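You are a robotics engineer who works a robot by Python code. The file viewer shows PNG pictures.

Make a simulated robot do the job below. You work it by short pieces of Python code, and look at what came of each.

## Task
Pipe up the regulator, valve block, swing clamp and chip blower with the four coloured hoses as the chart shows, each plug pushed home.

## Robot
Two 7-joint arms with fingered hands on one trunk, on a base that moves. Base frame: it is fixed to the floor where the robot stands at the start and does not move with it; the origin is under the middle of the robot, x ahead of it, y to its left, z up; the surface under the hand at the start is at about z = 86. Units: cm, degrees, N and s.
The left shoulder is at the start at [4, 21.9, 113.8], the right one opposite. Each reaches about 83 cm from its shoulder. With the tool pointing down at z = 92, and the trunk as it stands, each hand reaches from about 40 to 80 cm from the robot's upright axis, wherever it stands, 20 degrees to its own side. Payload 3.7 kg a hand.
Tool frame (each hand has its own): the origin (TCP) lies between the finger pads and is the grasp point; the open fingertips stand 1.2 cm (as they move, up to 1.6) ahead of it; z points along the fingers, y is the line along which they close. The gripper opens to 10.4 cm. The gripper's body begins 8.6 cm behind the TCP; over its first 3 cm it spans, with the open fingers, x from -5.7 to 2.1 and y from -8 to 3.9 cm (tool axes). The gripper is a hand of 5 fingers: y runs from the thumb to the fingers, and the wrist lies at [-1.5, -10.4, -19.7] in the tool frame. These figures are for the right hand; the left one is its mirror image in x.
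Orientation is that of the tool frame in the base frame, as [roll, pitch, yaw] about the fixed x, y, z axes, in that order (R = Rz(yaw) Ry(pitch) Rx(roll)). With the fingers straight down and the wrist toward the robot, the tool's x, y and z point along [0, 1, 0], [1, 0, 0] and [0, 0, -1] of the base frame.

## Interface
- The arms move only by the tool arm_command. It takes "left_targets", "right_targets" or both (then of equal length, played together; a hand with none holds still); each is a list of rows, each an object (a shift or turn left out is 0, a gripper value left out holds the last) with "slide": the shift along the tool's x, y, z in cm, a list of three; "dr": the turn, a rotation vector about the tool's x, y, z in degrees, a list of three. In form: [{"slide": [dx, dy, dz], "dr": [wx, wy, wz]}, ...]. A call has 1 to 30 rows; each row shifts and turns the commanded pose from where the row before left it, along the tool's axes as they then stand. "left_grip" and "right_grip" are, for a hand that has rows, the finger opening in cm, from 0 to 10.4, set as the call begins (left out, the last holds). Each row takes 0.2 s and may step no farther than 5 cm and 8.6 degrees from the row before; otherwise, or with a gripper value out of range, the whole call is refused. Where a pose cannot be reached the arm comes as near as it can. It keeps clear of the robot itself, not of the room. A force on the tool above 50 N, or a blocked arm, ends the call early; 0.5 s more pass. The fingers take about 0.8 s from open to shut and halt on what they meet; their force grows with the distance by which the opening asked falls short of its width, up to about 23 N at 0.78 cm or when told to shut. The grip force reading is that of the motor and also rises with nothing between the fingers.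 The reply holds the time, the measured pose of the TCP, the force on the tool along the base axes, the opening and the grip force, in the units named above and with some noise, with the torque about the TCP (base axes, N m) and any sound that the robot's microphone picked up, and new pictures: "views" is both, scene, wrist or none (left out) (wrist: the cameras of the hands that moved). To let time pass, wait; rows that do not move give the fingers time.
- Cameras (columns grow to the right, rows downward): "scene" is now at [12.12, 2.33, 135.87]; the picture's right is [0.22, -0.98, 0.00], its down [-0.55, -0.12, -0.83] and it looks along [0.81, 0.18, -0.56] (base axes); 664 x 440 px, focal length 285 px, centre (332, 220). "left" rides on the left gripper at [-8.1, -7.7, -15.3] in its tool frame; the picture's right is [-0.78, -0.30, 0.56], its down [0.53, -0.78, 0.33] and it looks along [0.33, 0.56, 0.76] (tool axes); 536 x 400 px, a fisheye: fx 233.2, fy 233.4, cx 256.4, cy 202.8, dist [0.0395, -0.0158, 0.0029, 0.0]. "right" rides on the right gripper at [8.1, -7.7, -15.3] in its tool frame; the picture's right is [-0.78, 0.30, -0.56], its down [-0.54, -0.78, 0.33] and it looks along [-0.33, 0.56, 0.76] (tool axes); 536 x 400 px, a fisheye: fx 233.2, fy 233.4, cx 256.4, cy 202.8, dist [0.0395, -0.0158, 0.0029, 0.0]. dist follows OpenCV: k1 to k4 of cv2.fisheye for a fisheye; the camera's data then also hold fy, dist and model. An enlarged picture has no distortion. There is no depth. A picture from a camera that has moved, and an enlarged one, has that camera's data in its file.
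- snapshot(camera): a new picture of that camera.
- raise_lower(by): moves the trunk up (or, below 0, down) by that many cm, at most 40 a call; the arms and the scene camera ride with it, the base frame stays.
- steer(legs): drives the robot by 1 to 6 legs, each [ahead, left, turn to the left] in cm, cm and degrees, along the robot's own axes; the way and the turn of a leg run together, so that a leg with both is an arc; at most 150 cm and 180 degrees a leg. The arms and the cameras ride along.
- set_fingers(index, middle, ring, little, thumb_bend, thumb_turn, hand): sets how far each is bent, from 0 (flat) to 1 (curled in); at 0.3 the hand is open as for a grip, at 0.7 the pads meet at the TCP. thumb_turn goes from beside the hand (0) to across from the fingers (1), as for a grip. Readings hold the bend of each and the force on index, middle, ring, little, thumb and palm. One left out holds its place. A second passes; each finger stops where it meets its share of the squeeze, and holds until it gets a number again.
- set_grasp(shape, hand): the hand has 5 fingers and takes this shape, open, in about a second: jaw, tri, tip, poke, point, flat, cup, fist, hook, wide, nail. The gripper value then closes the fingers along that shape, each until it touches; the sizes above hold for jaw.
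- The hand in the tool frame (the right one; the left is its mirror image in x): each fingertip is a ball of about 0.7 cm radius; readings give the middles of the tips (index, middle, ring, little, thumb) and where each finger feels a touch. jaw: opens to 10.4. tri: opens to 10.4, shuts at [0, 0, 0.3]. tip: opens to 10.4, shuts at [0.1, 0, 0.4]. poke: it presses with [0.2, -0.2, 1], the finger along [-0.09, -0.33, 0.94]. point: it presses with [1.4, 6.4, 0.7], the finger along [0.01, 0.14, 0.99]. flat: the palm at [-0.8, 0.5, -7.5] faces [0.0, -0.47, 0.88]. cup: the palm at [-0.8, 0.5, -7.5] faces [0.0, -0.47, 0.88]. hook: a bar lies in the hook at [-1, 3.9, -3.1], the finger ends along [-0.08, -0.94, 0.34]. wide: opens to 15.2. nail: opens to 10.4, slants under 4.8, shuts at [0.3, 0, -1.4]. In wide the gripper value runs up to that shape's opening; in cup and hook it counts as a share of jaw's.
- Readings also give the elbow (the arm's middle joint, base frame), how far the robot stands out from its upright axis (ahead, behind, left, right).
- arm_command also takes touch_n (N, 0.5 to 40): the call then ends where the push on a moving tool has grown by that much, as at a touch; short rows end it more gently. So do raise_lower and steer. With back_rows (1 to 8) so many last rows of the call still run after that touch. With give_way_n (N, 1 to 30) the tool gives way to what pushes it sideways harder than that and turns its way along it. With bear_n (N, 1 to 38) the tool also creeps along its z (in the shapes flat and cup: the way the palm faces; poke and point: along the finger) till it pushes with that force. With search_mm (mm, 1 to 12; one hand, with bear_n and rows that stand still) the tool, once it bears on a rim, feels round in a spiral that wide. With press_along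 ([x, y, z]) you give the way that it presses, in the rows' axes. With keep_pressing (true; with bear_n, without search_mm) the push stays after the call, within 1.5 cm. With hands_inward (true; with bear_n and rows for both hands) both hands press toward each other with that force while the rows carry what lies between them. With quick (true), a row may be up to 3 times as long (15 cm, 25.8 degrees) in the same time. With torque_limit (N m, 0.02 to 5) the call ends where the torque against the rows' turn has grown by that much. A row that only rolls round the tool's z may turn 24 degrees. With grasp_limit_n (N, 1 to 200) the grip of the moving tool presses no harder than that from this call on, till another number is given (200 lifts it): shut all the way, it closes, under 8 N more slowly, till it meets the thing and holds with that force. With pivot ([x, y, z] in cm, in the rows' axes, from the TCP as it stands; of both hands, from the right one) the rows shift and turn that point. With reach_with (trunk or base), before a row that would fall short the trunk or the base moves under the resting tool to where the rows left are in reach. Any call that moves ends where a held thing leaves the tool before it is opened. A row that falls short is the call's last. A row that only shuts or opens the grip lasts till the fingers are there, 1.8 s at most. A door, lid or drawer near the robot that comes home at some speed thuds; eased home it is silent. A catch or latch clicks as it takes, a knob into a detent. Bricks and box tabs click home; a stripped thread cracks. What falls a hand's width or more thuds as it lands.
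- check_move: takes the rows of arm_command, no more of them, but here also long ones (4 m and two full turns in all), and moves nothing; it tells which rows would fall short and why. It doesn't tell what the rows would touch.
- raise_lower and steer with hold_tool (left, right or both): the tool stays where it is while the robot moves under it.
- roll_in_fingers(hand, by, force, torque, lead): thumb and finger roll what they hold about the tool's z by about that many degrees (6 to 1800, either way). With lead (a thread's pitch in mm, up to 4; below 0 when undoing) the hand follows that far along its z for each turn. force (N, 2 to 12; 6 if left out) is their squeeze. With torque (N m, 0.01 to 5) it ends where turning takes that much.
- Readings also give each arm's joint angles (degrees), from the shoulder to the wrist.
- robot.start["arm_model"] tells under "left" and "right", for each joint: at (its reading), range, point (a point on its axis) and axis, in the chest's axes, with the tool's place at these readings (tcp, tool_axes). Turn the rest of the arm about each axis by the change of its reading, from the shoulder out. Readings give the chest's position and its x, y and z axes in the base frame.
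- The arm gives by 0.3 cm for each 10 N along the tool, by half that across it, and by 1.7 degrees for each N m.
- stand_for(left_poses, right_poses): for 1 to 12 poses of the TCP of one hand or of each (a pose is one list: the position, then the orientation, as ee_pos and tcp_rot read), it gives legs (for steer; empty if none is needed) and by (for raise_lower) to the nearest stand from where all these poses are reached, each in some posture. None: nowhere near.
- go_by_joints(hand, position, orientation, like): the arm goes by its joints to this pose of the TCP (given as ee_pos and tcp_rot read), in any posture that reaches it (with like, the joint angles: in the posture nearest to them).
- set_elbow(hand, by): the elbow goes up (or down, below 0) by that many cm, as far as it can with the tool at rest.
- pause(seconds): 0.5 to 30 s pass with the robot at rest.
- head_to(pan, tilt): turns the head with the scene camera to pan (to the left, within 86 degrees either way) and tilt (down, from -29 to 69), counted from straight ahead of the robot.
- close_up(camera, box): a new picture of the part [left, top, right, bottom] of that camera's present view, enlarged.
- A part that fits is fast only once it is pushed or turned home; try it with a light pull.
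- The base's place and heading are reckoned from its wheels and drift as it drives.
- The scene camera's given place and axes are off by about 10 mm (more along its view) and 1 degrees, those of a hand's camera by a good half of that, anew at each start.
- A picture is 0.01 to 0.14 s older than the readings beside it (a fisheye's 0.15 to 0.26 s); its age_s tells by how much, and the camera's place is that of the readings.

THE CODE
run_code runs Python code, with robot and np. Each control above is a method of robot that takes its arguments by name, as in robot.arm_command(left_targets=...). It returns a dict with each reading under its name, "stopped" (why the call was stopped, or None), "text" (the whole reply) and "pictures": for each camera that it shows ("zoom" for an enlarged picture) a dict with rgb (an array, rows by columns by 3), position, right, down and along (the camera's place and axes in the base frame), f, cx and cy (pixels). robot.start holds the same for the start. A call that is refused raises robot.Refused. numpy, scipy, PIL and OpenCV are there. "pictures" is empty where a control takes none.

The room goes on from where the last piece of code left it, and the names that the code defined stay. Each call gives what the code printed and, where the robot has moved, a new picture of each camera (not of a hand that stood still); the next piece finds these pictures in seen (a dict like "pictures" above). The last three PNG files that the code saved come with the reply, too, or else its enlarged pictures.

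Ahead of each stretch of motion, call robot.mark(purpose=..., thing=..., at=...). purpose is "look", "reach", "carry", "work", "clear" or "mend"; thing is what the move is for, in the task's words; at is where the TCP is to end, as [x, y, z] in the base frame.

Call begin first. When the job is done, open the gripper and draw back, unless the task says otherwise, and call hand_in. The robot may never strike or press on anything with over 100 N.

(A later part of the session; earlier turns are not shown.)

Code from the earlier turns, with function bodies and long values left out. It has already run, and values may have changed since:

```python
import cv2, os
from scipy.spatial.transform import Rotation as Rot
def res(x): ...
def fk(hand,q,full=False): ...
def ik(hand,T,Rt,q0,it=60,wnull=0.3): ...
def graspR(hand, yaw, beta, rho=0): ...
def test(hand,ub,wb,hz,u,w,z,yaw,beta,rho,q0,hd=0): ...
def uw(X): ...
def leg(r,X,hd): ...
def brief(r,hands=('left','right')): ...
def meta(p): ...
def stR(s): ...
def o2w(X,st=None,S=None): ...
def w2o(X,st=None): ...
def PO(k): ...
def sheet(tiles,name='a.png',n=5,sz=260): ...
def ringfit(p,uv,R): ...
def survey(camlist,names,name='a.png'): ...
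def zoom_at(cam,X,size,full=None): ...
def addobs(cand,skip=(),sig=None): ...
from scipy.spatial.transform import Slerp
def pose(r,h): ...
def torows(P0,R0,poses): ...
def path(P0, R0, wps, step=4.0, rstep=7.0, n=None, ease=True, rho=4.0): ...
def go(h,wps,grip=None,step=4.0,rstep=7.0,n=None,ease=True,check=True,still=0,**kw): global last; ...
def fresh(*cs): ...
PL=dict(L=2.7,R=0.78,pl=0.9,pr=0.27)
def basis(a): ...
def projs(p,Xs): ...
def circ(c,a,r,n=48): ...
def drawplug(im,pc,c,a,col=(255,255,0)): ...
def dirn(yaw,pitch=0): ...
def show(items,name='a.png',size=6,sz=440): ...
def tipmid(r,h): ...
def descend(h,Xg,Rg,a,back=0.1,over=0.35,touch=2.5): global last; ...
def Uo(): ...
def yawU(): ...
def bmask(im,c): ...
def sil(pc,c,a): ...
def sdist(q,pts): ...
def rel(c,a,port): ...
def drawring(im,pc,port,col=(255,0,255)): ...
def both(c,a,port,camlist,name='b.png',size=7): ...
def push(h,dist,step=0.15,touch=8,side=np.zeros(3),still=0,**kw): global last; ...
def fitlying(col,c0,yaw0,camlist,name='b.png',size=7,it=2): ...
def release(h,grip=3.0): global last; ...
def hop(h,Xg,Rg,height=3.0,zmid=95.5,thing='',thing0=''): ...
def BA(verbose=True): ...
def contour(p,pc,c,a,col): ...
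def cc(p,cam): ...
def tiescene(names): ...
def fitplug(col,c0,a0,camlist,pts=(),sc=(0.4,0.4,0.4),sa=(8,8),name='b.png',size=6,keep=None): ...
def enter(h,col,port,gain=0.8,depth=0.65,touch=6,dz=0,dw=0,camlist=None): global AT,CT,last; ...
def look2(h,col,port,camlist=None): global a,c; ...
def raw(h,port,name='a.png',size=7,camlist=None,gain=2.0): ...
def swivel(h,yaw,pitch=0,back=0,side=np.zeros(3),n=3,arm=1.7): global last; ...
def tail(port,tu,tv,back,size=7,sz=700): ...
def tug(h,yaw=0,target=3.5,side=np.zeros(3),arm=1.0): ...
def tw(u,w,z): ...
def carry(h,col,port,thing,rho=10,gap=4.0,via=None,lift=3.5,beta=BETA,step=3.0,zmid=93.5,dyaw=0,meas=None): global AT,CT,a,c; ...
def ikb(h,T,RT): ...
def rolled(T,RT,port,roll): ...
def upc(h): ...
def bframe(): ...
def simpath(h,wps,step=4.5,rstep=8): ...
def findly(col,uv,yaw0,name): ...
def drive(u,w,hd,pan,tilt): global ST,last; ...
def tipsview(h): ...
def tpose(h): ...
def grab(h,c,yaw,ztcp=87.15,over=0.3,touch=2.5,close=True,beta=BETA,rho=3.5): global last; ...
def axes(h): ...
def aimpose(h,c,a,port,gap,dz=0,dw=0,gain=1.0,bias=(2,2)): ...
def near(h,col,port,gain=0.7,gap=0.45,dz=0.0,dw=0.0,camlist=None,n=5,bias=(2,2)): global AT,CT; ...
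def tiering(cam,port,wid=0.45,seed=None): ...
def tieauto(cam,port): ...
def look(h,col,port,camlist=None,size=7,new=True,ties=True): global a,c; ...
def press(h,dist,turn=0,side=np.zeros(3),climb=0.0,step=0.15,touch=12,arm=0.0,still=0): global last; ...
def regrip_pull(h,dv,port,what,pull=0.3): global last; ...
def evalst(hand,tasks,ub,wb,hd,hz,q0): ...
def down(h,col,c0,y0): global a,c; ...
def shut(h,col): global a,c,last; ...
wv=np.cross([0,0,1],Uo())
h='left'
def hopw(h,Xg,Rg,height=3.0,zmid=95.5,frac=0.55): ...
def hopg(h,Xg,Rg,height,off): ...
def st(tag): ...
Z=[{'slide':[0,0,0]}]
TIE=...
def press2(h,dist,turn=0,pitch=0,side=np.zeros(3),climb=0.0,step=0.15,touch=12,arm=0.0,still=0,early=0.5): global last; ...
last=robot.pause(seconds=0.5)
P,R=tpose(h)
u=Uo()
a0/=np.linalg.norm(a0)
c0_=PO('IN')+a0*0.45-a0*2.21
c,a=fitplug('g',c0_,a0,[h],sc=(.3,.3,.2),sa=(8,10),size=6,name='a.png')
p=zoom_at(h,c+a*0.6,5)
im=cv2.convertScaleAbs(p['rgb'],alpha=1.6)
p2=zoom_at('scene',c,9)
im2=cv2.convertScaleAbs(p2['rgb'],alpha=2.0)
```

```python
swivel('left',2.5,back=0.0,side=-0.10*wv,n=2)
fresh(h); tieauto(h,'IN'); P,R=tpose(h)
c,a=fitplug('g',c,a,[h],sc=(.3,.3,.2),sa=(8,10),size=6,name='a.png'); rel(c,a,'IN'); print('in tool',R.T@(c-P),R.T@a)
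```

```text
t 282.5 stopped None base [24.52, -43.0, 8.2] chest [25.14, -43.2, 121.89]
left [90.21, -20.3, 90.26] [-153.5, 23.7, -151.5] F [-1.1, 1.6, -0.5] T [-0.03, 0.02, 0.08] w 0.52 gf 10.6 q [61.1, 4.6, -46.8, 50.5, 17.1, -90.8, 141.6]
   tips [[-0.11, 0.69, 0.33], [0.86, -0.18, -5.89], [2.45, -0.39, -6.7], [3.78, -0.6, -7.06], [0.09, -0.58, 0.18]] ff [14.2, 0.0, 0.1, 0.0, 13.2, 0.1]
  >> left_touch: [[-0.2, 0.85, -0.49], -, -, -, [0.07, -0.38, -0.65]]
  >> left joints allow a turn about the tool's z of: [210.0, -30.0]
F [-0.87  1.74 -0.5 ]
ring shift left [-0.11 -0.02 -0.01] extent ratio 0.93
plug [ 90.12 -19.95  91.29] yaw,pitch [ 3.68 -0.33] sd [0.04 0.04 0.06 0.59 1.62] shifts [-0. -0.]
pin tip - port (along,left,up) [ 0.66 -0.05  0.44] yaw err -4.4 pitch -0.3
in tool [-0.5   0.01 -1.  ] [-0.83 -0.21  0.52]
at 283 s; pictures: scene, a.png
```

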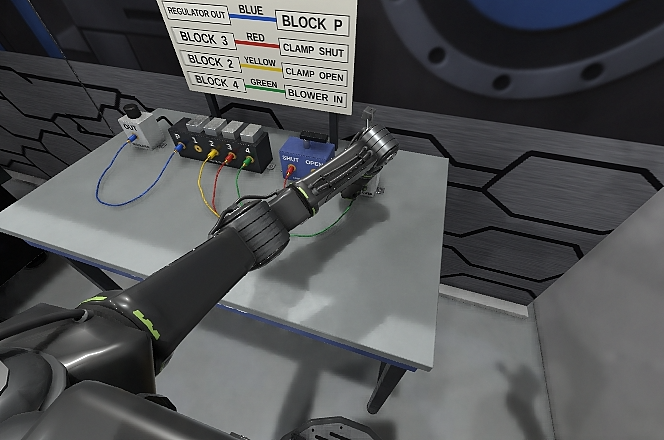

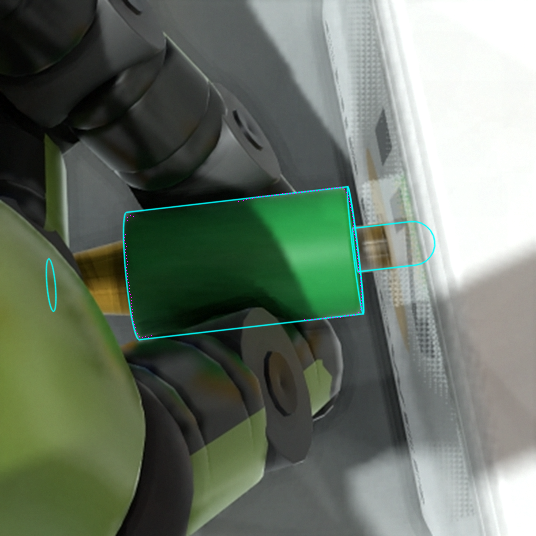

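```python
P0,R0=pose(last,h); Pc,Rc=tpose(h); u=Uo()
R1=graspR(h,yawU()+3.5,20,22); print(np.degrees(Rot.from_matrix(R1@R0.T).as_rotvec()), R1.T@u)
ap=np.cos(np.radians(8))*dirn(yawU()-2)+np.array([0,0,np.sin(np.radians(8))])
Q=PO('IN')-3.72*ap; TIPC=np.array([-0.05,0,0.38])
T=Q-R1@TIPC+(P0-Pc); print(T,T-P0)
robot.mark(purpose='mend',thing='fingertips behind the shoulder of the green plug in blower port IN',at=[float(v) for v in T])
sl=Slerp([0,1],Rot.from_matrix(np.array([R0,R1])))
ps=[(P0,R0)]+[(P0+(T-P0)*f,sl(f).as_matrix()) for f in (0.3,0.7,1.0)]
last=robot.arm_command(left_targets=torows(P0,R0,ps),left_grip=2.5); brief(last,(h,)); print('miss',pose(last,h)[0]-T)
fresh(h,'scene'); tiescene(TIE); tieauto(h,'IN'); P,R=tpose(h)
c,a=fitplug('g',PO('IN')-1.71*ap,ap,[h],sc=(.2,.2,.2),sa=(8,8),size=7,name='a.png'); rel(c,a,'IN'); print('in tool',R.T@(c-P),R.T@a)
both(c,a,'IN',[h,'scene'])
```

```text
[ 0.65  5.99 -8.03] [-0.93 -0.06  0.36]
[ 87.75 -20.04  90.62] [-2.46  0.26  0.36]
t 284.3 stopped None base [24.52, -43.01, 8.2] chest [25.11, -43.22, 121.89]
left [87.63, -20.17, 90.77] [-156.8, 18.5, -160.7] F [0.2, 0.9, 0.3] T [-0.02, 0.02, 0.02] w 2.56 gf 0.1 q [60.3, 7.9, -46.7, 56.6, 21.0, -96.4, 132.4]
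   tips [[0.04, 1.96, 0.37], [0.95, -0.42, -4.68], [2.5, -0.69, -5.47], [3.5, -0.8, -6.32], [0.0, -2.12, 0.29]] ff [0.0, 0.1, 0.0, 0.0, 0.0, 0.0]
  >> left joints allow a turn about the tool's z of: [200.0, -30.0]
miss [-0.12 -0.13  0.15]
scene shifts [0.04 0.03 0.04]
ring shift left [ 0.25 -0.01  0.02] extent ratio 0.96
plug [ 90.04 -19.99  91.22] yaw,pitch [5.15 4.73] sd [0.04 0.04 0.09 0.37 1.35] shifts [-0.   -0.01]
pin tip - port (along,left,up) [ 0.58 -0.03  0.56] yaw err -2.9 pitch 4.7
in tool [-1.93 -0.5   0.46] [-0.94 -0.13  0.31]
at 284 s; pictures: scene, left, a.png, b.png
```

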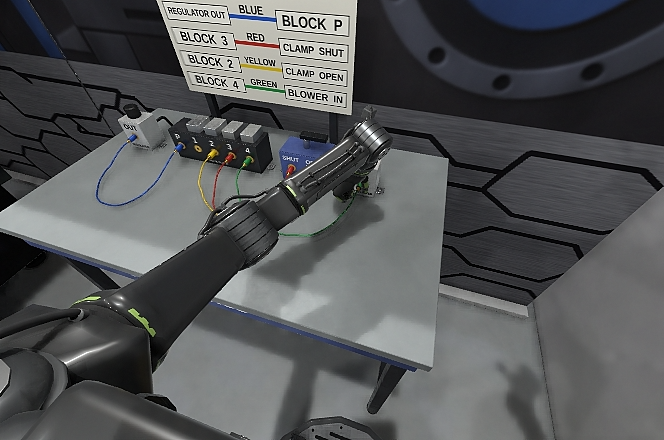

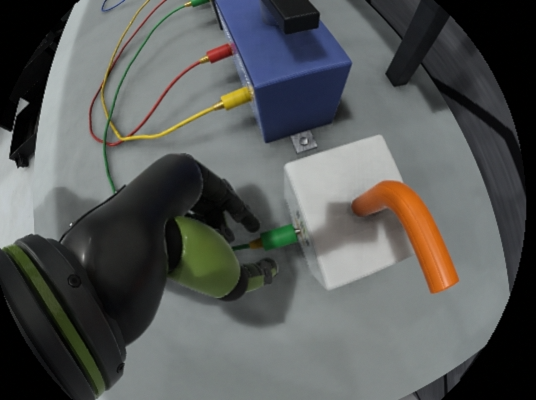

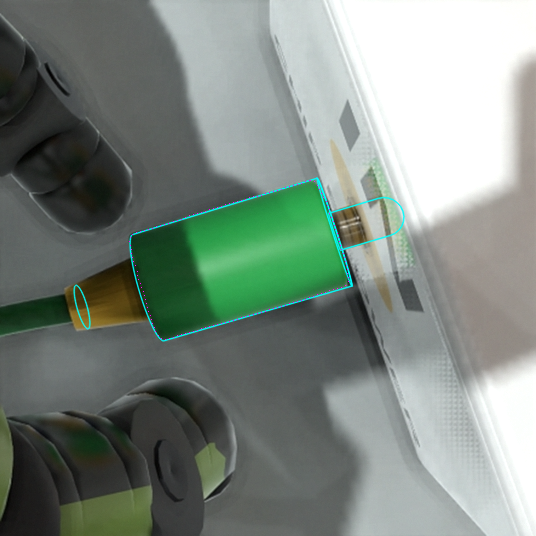

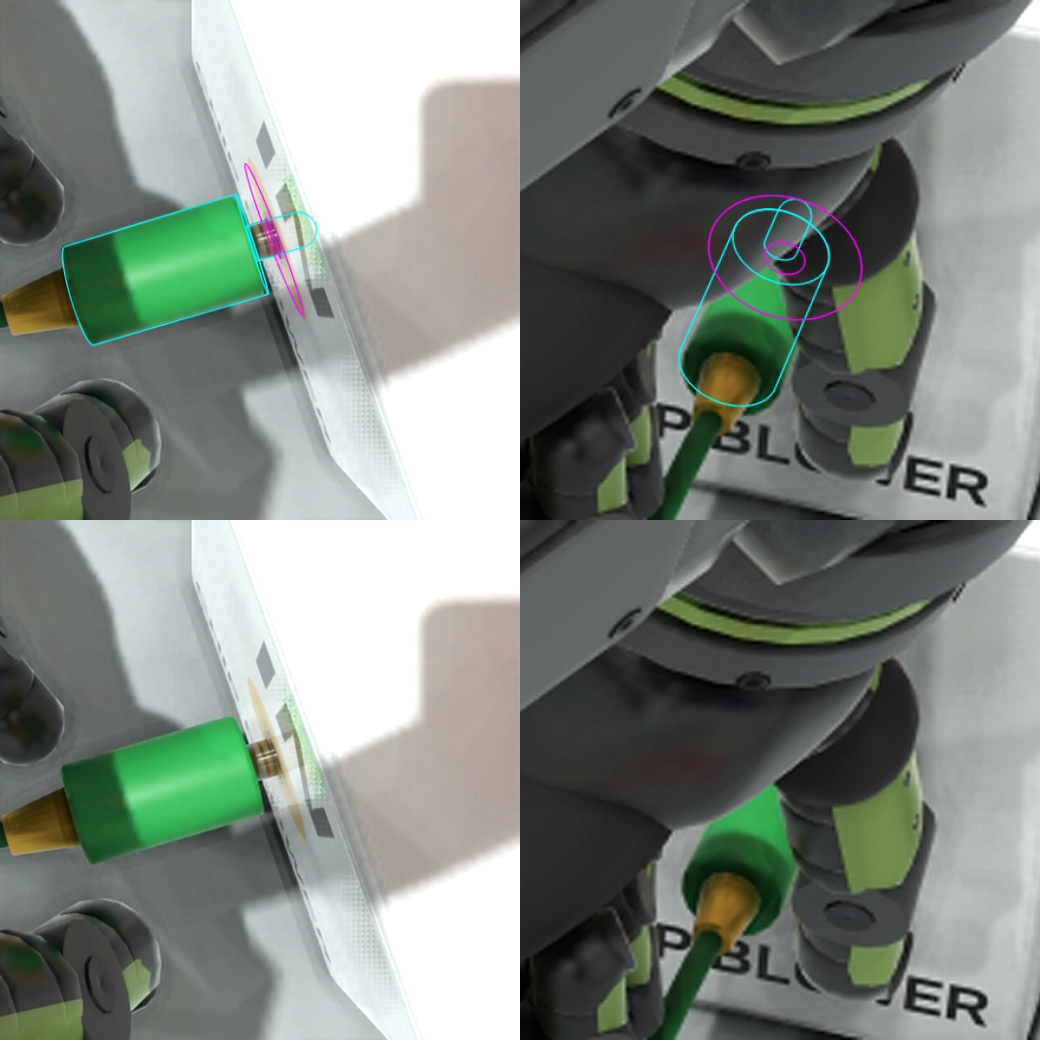

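```python
print(PL)
p1=zoom_at(h,c-a*1.2,7); p2=zoom_at('scene',c-a*1.2,6)
print(p1['rgb'].shape,p2['rgb'].shape)
sheet([cv2.convertScaleAbs(p1['rgb'],alpha=1.4),cv2.convertScaleAbs(p2['rgb'],alpha=1.8)],'b.png',2,800)
```

```text
{'L': 2.58, 'R': 0.73, 'pl': 0.92, 'pr': 0.25}
(536, 536, 3) (440, 664, 3)
at 284 s; pictures: b.png
```

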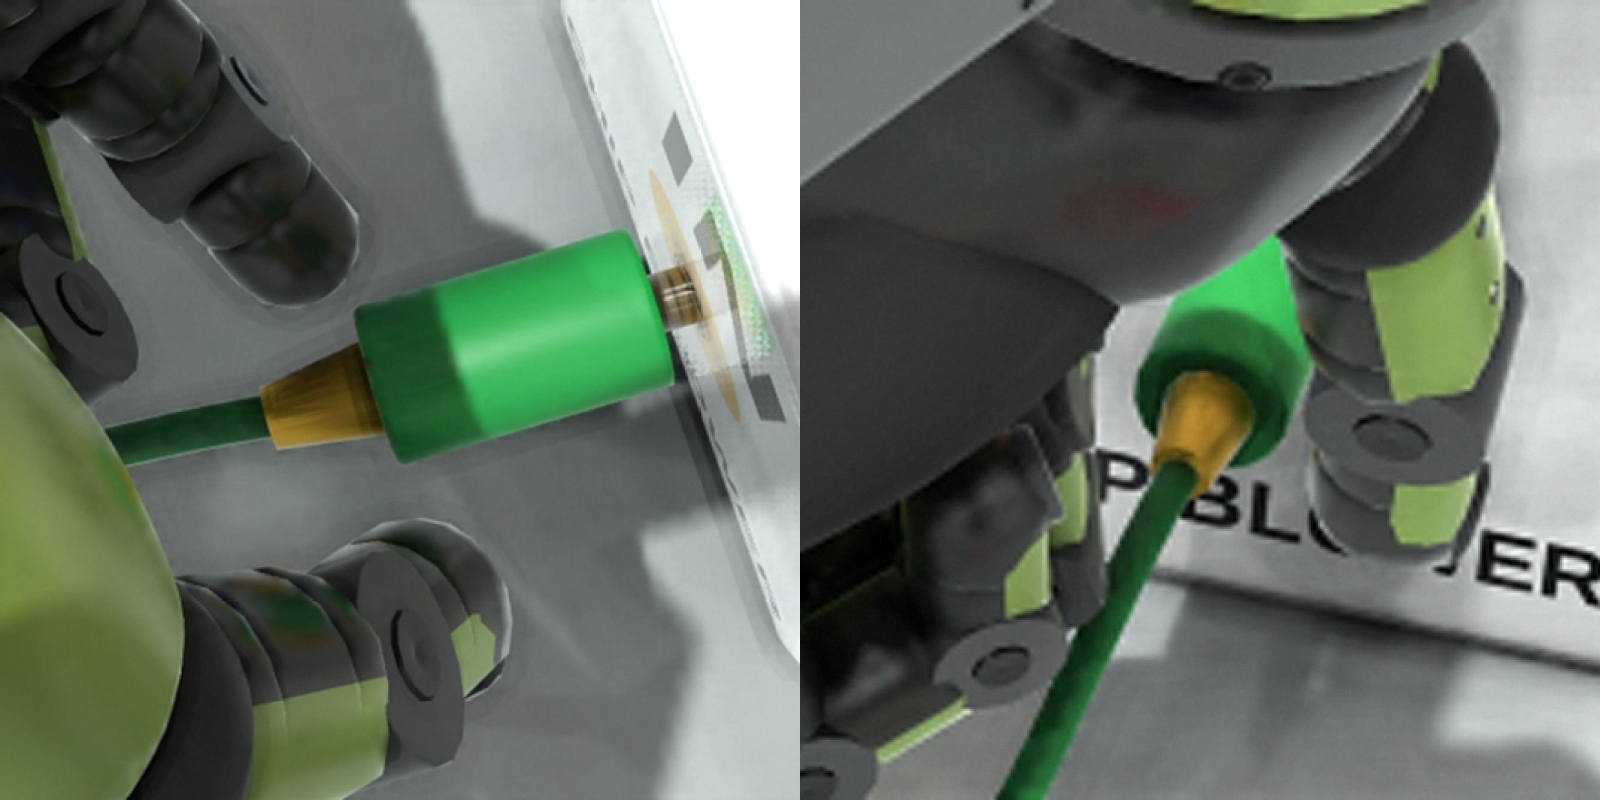

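```python
ap=dirn(yawU()-3,-3)
c,a=fitplug('g',PO('IN')-1.66*ap,ap,[h,'scene'],sc=(.15,.15,.15),sa=(5,6),size=7,name='a.png'); rel(c,a,'IN'); P,R=tpose(h); print('in tool',R.T@(c-P),R.T@a)
Q=c-a*(1.29+0.72); print('neck point',Q,'rel port',(Q-PO('IN'))@u,(Q-PO('IN'))@wv,(Q-PO('IN'))[2],'in tool',R.T@(Q-P))
```

```text
plug [ 89.91 -19.97  90.72] yaw,pitch [  6.58 -12.39] sd [0.04 0.03 0.05 0.46 1.22] shifts [ 0.06 -0.01 -0.05  0.1 ]
pin tip - port (along,left,up) [ 0.42  0.07 -0.6 ] yaw err -1.5 pitch -12.4
in tool [-1.67 -0.27  0.83] [-0.84  0.    0.55]
neck point [ 87.96 -20.2   91.15] rel port -3.705268051352852 0.1703232908144406 0.3052674517706748 in tool [ 0.01 -0.27 -0.27]
at 284 s; pictures: a.png
```

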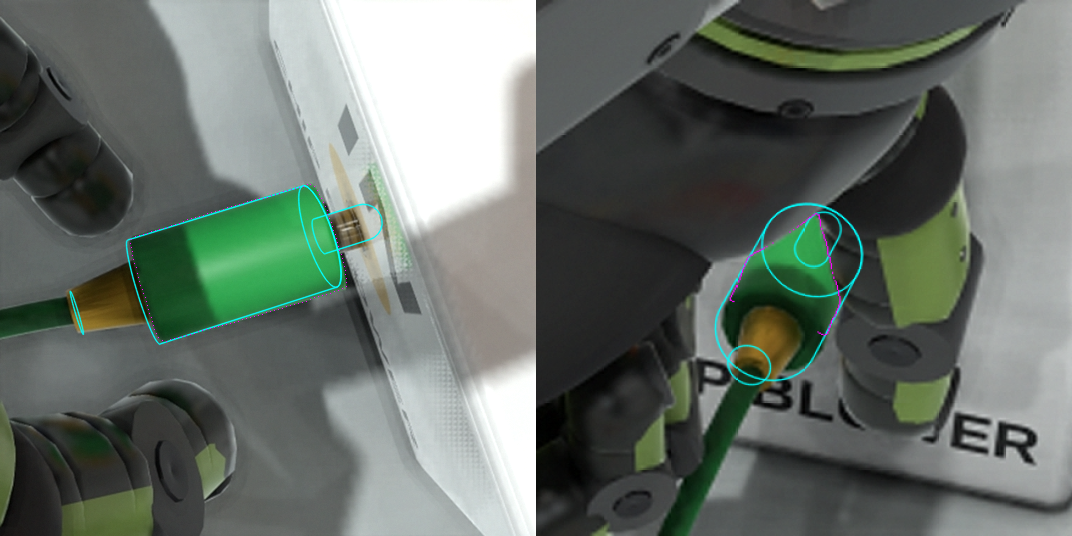

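```python
P0,R0=pose(last,h); d=-0.45*u+0.09*wv+np.array([0,0,0.58])
last=robot.arm_command(left_targets=torows(P0,R0,[(P0+d*0.5,R0),(P0+d,R0)])); brief(last,(h,)); print('miss',pose(last,h)[0]-P0-d)
fresh(h,'scene')
p1=zoom_at(h,c-a*1.2,7); p2=zoom_at('scene',c-a*1.8,7)
sheet([cv2.convertScaleAbs(p1['rgb'],alpha=1.4),cv2.convertScaleAbs(p2['rgb'],alpha=1.8)],'b.png',2,800)
```

```text
t 285.0 stopped None base [24.52, -43.0, 8.2] chest [25.11, -43.21, 121.89]
left [87.32, -20.17, 91.43] [-156.8, 18.5, -160.7] F [-0.3, 0.4, -1.1] T [0.02, 0.0, 0.0] w 2.56 gf 0.0 q [60.0, 8.6, -46.4, 59.1, 21.1, -98.1, 132.7]
   tips [[0.04, 1.96, 0.37], [0.95, -0.42, -4.68], [2.5, -0.69, -5.47], [3.5, -0.8, -6.32], [0.0, -2.12, 0.29]] ff [0.0, 0.1, 0.0, 0.0, 0.0, 0.0]
  >> left joints allow a turn about the tool's z of: [200.0, -40.0]
miss [ 0.15 -0.03  0.08]
at 285 s; pictures: scene, left, b.png
```

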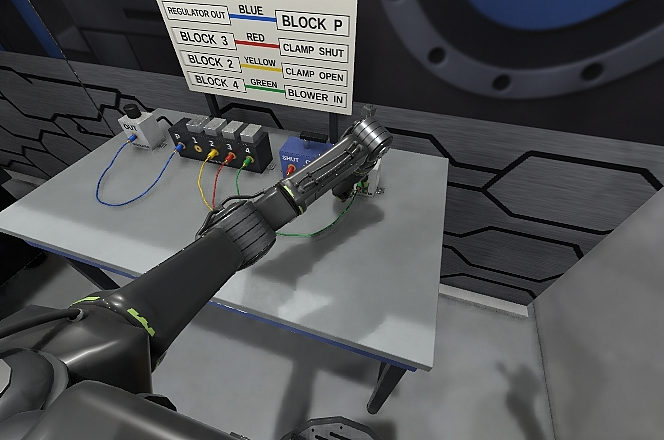

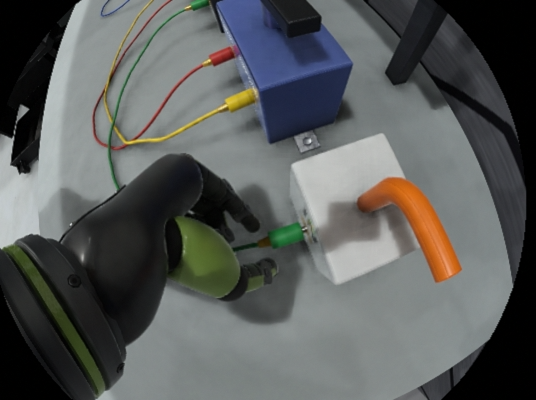

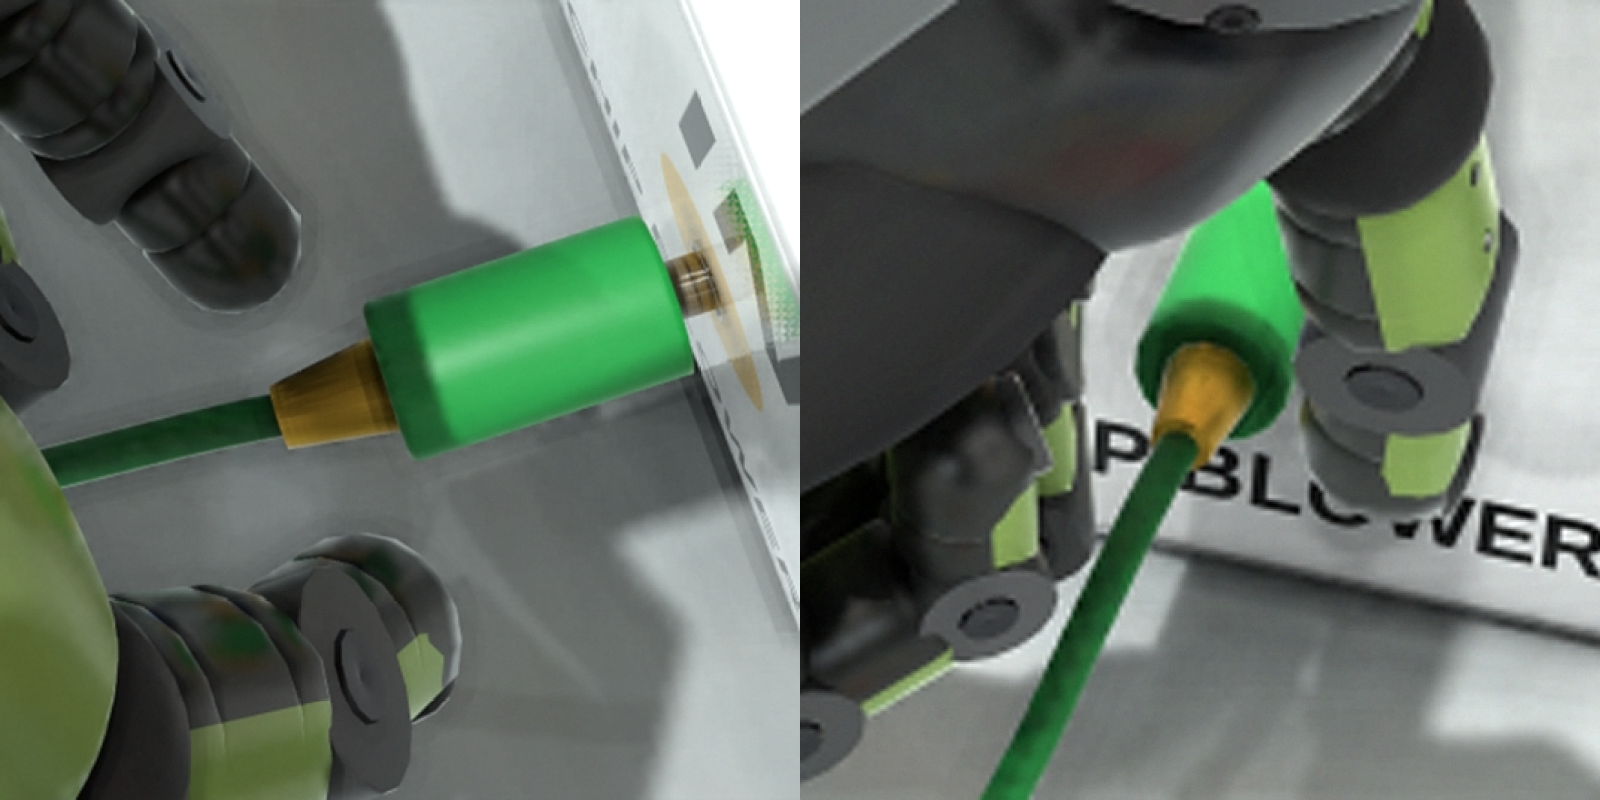

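```python
P0,R0=pose(last,h); d=0.12*u+np.array([0,0,0.06])
last=robot.arm_command(left_targets=torows(P0,R0,[(P0+d,R0)])+Z*2,left_grip=0.0,grasp_limit_n=10); brief(last,(h,))
fresh(h,'scene')
p1=zoom_at(h,c-a*1.2,7); p2=zoom_at('scene',c-a*1.8,7)
sheet([cv2.convertScaleAbs(p1['rgb'],alpha=1.4),cv2.convertScaleAbs(p2['rgb'],alpha=1.8)],'b.png',2,800)
```

```text
t 286.1 stopped None base [24.52, -43.0, 8.2] chest [25.12, -43.22, 121.89]
left [87.36, -20.25, 91.54] [-156.8, 18.3, -160.7] F [-0.6, 0.4, 0.8] T [-0.03, 0.02, 0.0] w 0.1 gf 3.1 q [60.2, 8.5, -46.4, 58.8, 21.1, -98.1, 132.6]
   tips [[-0.16, 0.89, 0.49], [0.95, -0.42, -4.68], [2.5, -0.69, -5.47], [3.5, -0.8, -6.32], [0.05, -1.0, 0.21]] ff [1.1, 0.0, 0.0, 0.1, 1.3, 0.0]
  >> left_mean force: [-0.2, -0.25, 0.26]
  >> left_touch: [[-0.21, 0.3, 0.49], -, -, -, [-0.2, -0.37, 0.45]]
  >> right_mean force: [-0.28, -0.41, 0.26]
  >> left joints allow a turn about the tool's z of: [200.0, -40.0]
at 286 s; pictures: scene, left, b.png
```

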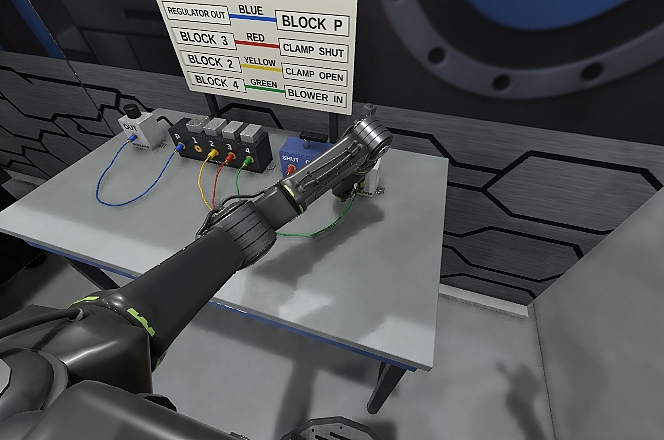

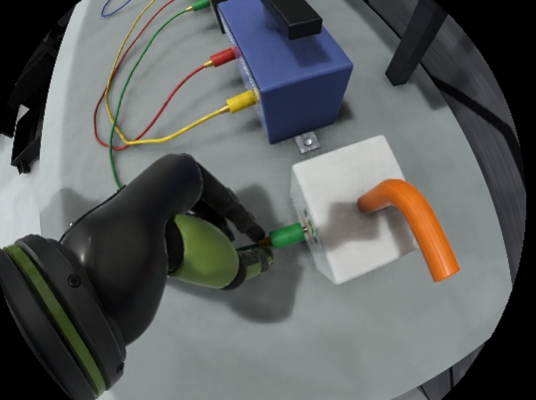

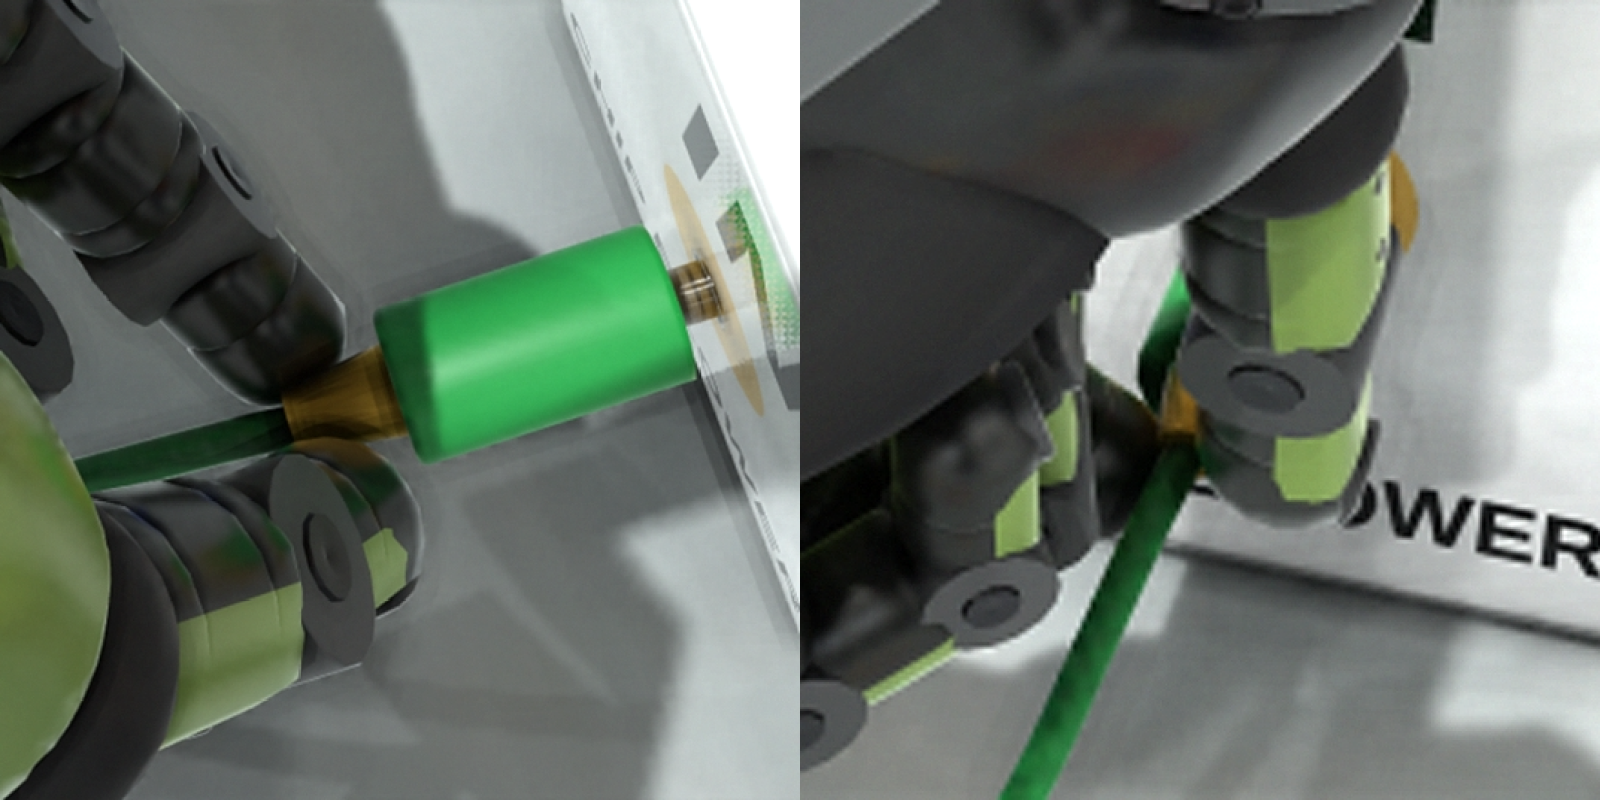

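```python
P0,R0=pose(last,h)
robot.mark(purpose='work',thing='right plug of the green hose home in blower port IN',at=[float(v) for v in P0+u*0.65-0.17*wv+[0,0,-0.33]])
d=0.45*u-0.2*wv+np.array([0,0,-0.30])
last=robot.arm_command(left_targets=torows(P0,R0,[(P0+d*f,R0) for f in (0.33,0.66,1.0)])+Z,touch_n=8); brief(last,(h,)); dd=pose(last,h)[0]-P0; print('went',dd@u,dd@wv,dd[2])
fresh(h,'scene')
p1=zoom_at(h,c-a*1.2,7); p2=zoom_at('scene',c-a*1.8,7)
sheet([cv2.convertScaleAbs(p1['rgb'],alpha=1.4),cv2.convertScaleAbs(p2['rgb'],alpha=1.8)],'b.png',2,800)
```

```text
t 287.3 stopped None base [24.51, -43.01, 8.2] chest [24.9, -43.11, 122.03]
left [87.59, -20.2, 91.03] [-156.9, 18.1, -160.6] F [-6.2, -0.2, 0.1] T [-0.01, 0.03, -0.01] w 0.0 gf 9.8 q [60.5, 7.8, -46.5, 56.6, 21.0, -97.0, 132.3]
   tips [[-0.12, 0.67, 0.48], [0.86, -0.38, -5.7], [2.53, -0.76, -6.45], [3.58, -0.66, -6.91], [0.07, -0.74, 0.35]] ff [9.9, 0.1, 0.0, 0.1, 9.5, 0.1]
  >> left_touch: [[-0.02, 0.26, 0.48], -, -, -, [0.01, -0.3, 0.39]]
  >> left joints allow a turn about the tool's z of: [200.0, -30.0]
went 0.23472960203324242 0.017378547963439073 -0.5100000000000051
at 287 s; pictures: scene, left, b.png
```

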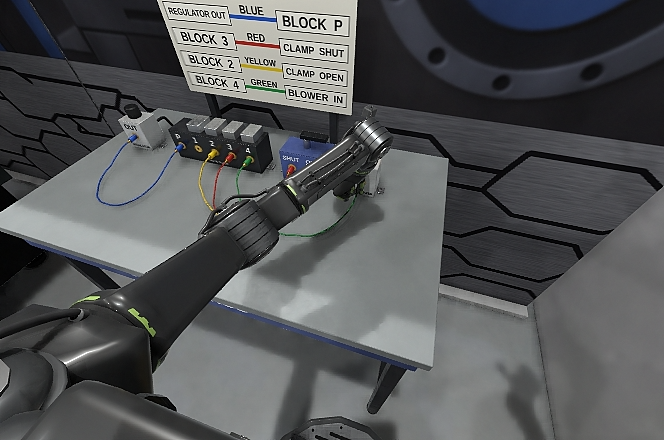

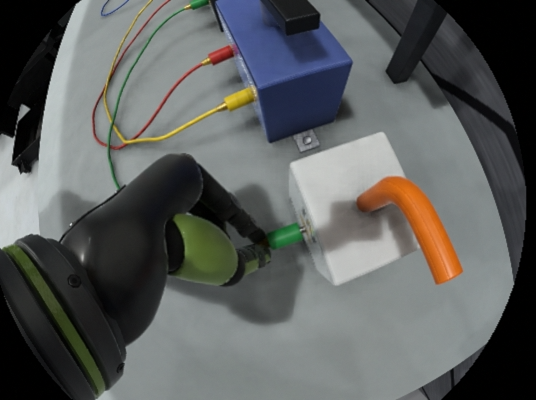

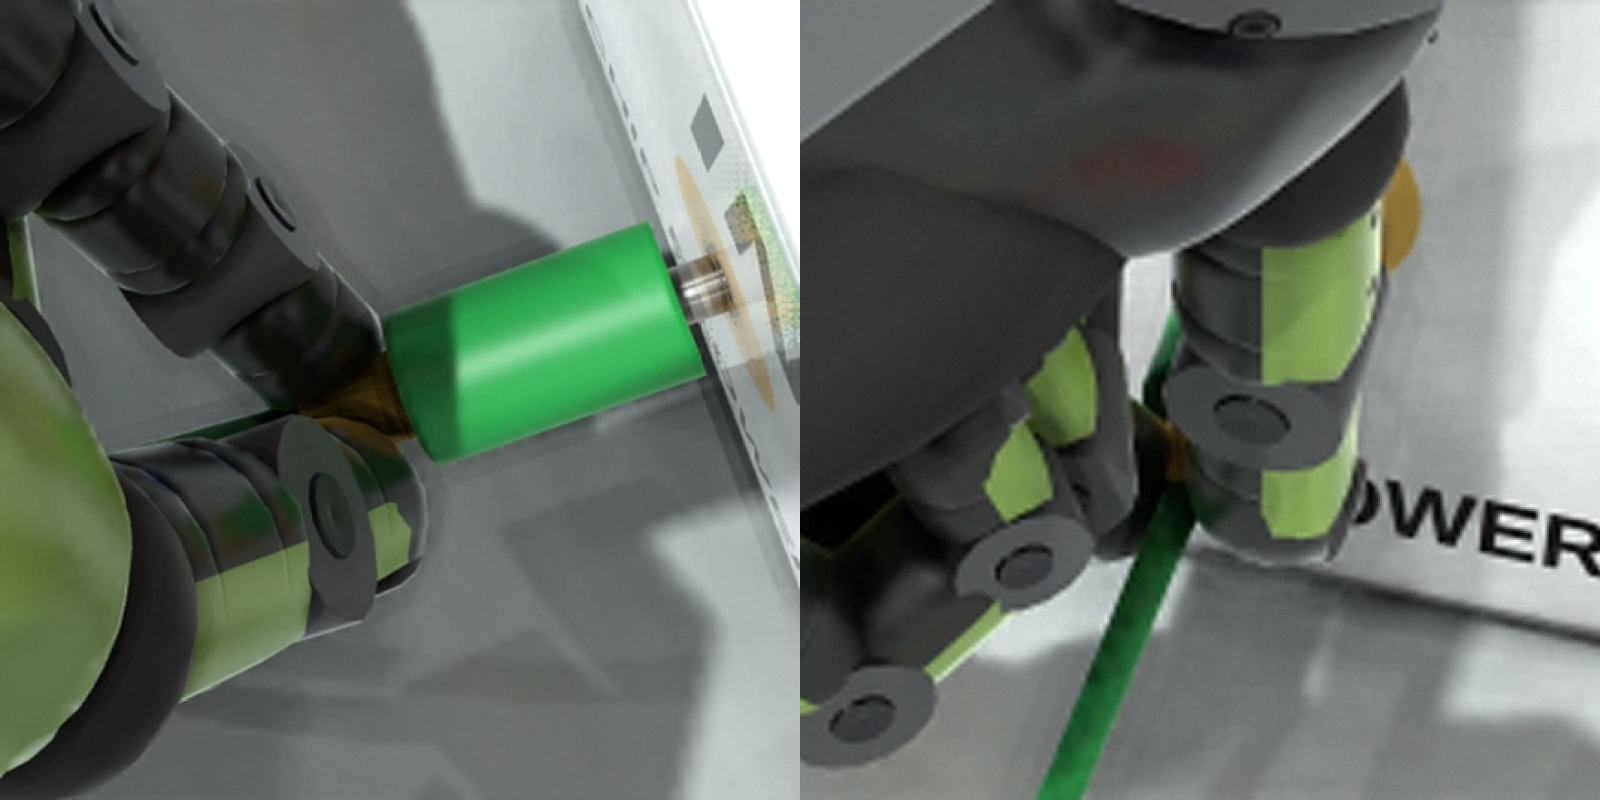

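```python
P0,R0=pose(last,h); _,y,up=axes(h); ax=np.cross(u,y); piv=P0+R0@TIPC; n=9; ps=[]
for i in range(1,n+1):
    f=i/n; D=Rot.from_rotvec(ax*np.radians(2.5*f)).as_matrix()
    ps.append((piv+D@(P0-piv)+u*1.05*f-wv*0.08*f+np.array([0,0,0.15])*min(1,2*f),D@R0))
last=robot.arm_command(left_targets=torows(P0,R0,ps),touch_n=14); brief(last,(h,)); dd=pose(last,h)[0]-P0; print('went',dd@u,dd@wv,dd[2])
fresh(h,'scene')
p1=zoom_at(h,c-a*1.0,7); p2=zoom_at('scene',c-a*1.5,7)
sheet([cv2.convertScaleAbs(p1['rgb'],alpha=1.4),cv2.convertScaleAbs(p2['rgb'],alpha=1.8)],'b.png',2,800)
```

```text
t 289.4 stopped None base [24.51, -43.0, 8.2] chest [24.73, -43.09, 122.0]
left [88.27, -19.99, 91.04] [-157.0, 16.5, -158.4] F [-17.7, -0.7, -0.7] T [0.01, 0.13, 0.08] w 0.0 gf 10.1 q [63.2, 4.9, -45.9, 49.0, 21.0, -96.1, 132.0]
   tips [[-0.1, 0.75, 0.53], [0.89, -0.35, -5.91], [2.45, -0.44, -6.52], [3.62, -0.6, -6.99], [0.59, -0.74, 0.22]] ff [16.6, 0.0, 0.0, 0.0, 9.9, 0.0]
  >> left_touch: [[-0.17, 0.61, 0.44], -, -, -, [0.51, -0.17, 0.33]]
  >> left joints allow a turn about the tool's z of: [190.0, -20.0]
went 0.7026689051167854 0.11294427733164926 0.010000000000005116
at 289 s; pictures: scene, left, b.png
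```

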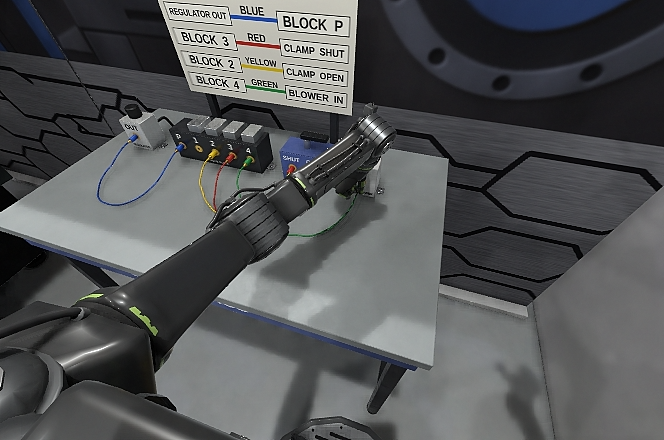

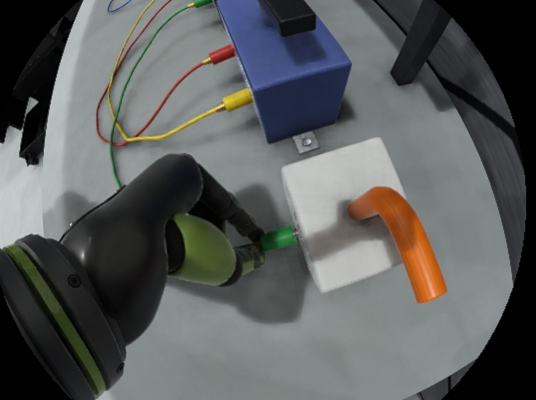

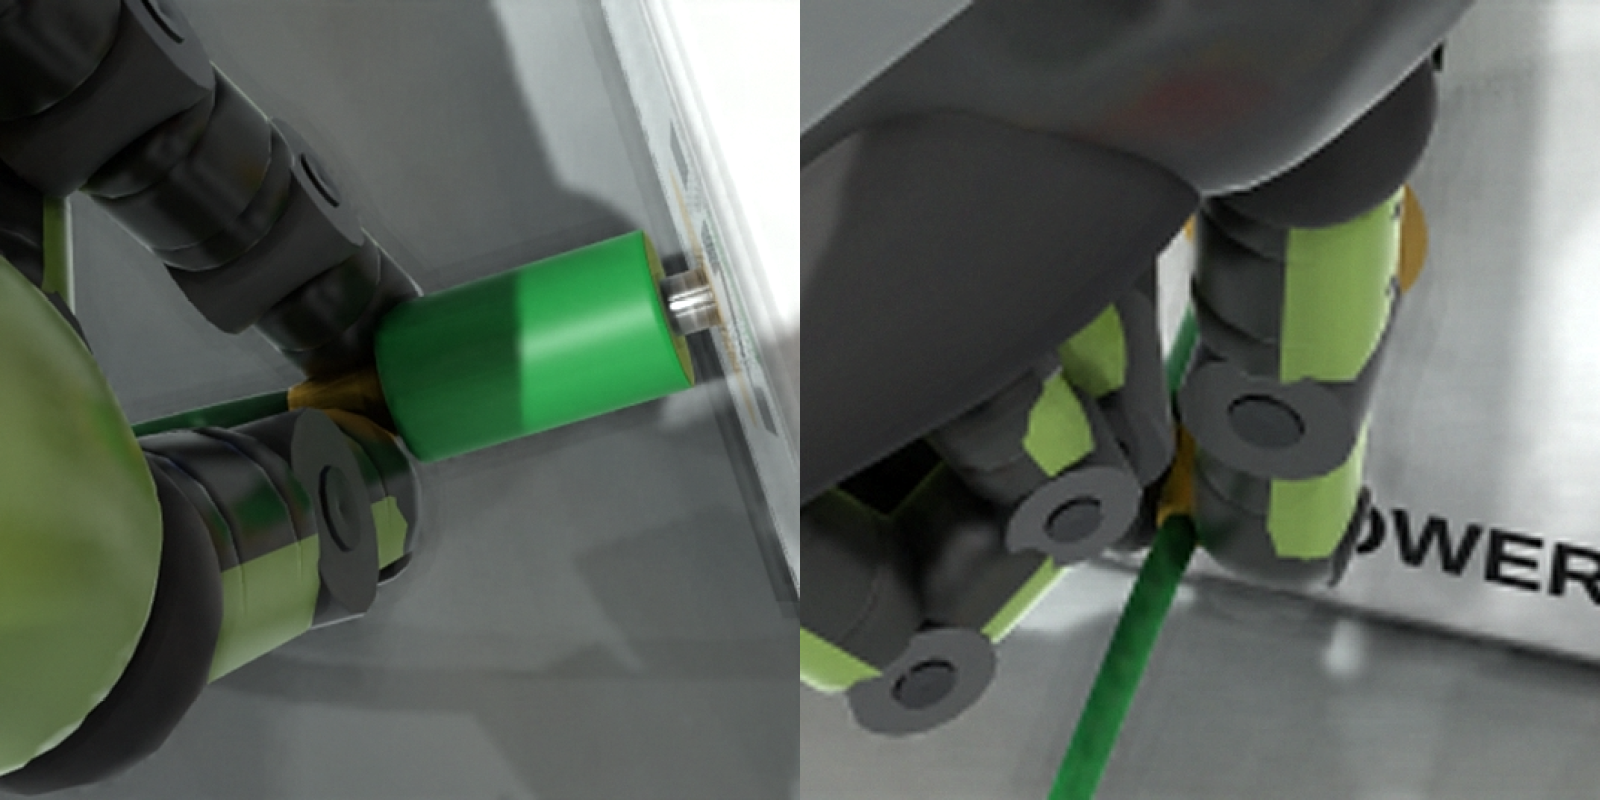

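```python
P0,R0=pose(last,h); d=-0.12*u-0.07*wv+np.array([0,0,0.42])
last=robot.arm_command(left_targets=torows(P0,R0,[(P0+d*f,R0) for f in (0.25,0.5,0.75,1.0)])); brief(last,(h,)); dd=pose(last,h)[0]-P0; print('went',dd@u,dd@wv,dd[2])
fresh(h,'scene')
p1=zoom_at(h,c-a*1.0,7); p2=zoom_at('scene',c-a*1.5,7)
sheet([cv2.convertScaleAbs(p1['rgb'],alpha=1.4),cv2.convertScaleAbs(p2['rgb'],alpha=1.8)],'b.png',2,800)
```

```text
t 290.5 stopped None base [24.53, -43.0, 8.2] chest [24.95, -43.11, 122.02]
left [88.37, -20.21, 91.57] [-157.0, 17.0, -158.1] F [-10.0, 0.9, -0.5] T [-0.01, 0.1, 0.1] w 0.0 gf 10.2 q [63.4, 5.0, -45.8, 49.7, 20.8, -96.6, 132.4]
   tips [[-0.09, 0.99, 0.46], [0.89, -0.35, -5.91], [2.45, -0.44, -6.52], [3.62, -0.6, -6.99], [0.45, -0.73, 0.23]] ff [14.4, 0.1, 0.0, 0.0, 9.7, 0.1]
  >> left_touch: [[-0.22, 0.65, 0.65], -, -, -, [0.42, -0.25, 0.29]]
  >> left joints allow a turn about the tool's z of: [190.0, -20.0]
  >> heard: snap
went 0.06828524352286125 -0.2318126949004871 0.5299999999999869
at 290 s; pictures: scene, left, b.png
```

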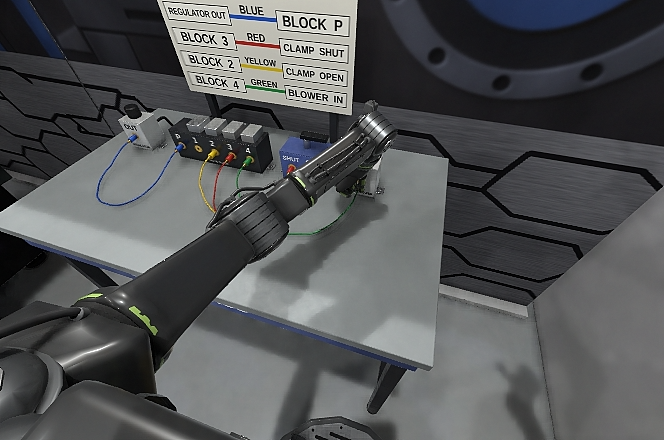

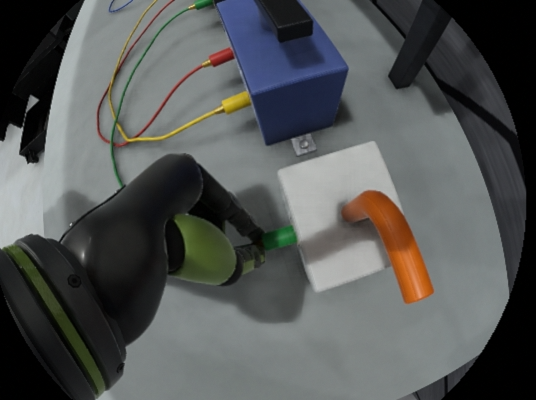

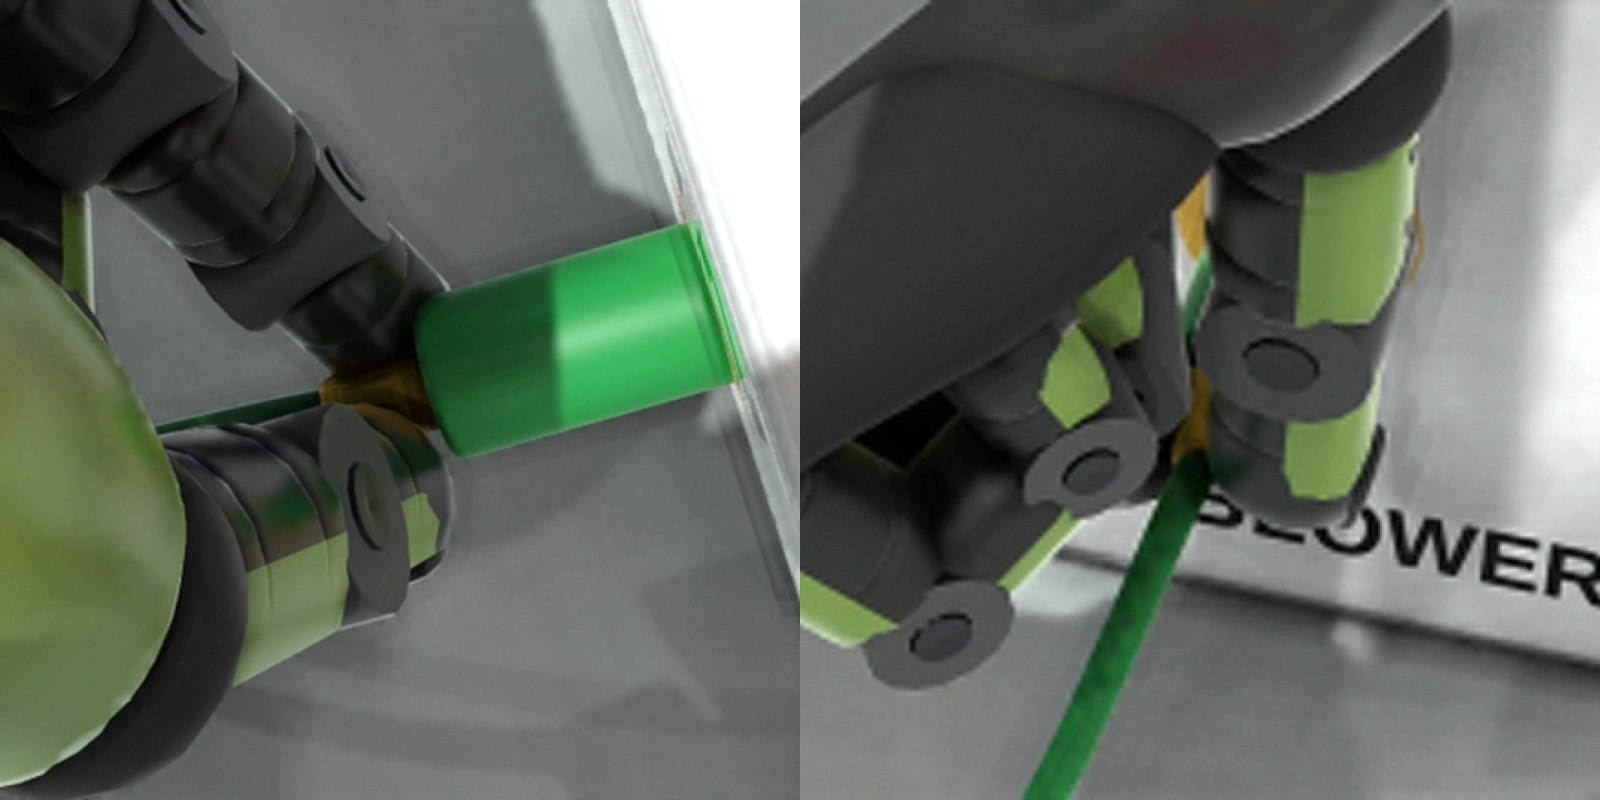

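```python
P0,R0=pose(last,h); _,y,up=axes(h); ax=np.cross(u,y); piv=P0+R0@TIPC; n=4; ps=[]
robot.mark(purpose='work',thing='light pull on the green plug in blower port IN',at=[float(v) for v in P0-u*0.6])
for i in range(1,n+1):
    f=i/n; D=Rot.from_rotvec(ax*np.radians(-2.5*f)).as_matrix()
    ps.append((piv+D@(P0-piv)-u*1.0*f+wv*0.1*f+np.array([0,0,-0.2])*f,D@R0))
last=robot.arm_command(left_targets=torows(P0,R0,ps)+Z*2); brief(last,(h,)); dd=pose(last,h)[0]-P0; print('went',dd@u,dd@wv,dd[2],'pull',np.array(last['left_mean force'])@u)
fresh(h,'scene')
p1=zoom_at(h,c-a*1.0,7); p2=zoom_at('scene',c-a*1.5,7)
sheet([cv2.convertScaleAbs(p1['rgb'],alpha=1.4),cv2.convertScaleAbs(p2['rgb'],alpha=1.8)],'b.png',2,800)
```

```text
t 291.7 stopped None base [24.53, -43.0, 8.2] chest [25.34, -43.02, 121.95]
left [88.1, -20.16, 91.37] [-156.4, 18.7, -160.6] F [4.6, 1.5, 0.9] T [0.02, 0.0, 0.0] w 0.0 gf 9.8 q [60.7, 7.7, -45.8, 57.0, 20.6, -97.0, 132.0]
   tips [[-0.02, 0.79, 0.55], [0.89, -0.35, -5.91], [2.45, -0.44, -6.52], [3.62, -0.6, -6.99], [0.17, -0.67, 0.28]] ff [10.4, 0.0, 0.1, 0.0, 9.3, 0.1]
  >> left_mean force: [4.06, 1.94, -0.08]
  >> left_touch: [[-0.15, 0.45, 0.52], -, -, -, [0.15, -0.25, 0.34]]
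  >> right_mean force: [0.31, 0.09, -0.23]
  >> left joints allow a turn about the tool's z of: [200.0, -30.0]
went -0.2603672920625909 0.08722885545505628 -0.19999999999998863 pull 4.2912059731255185
at 292 s; pictures: scene, left, b.png
```

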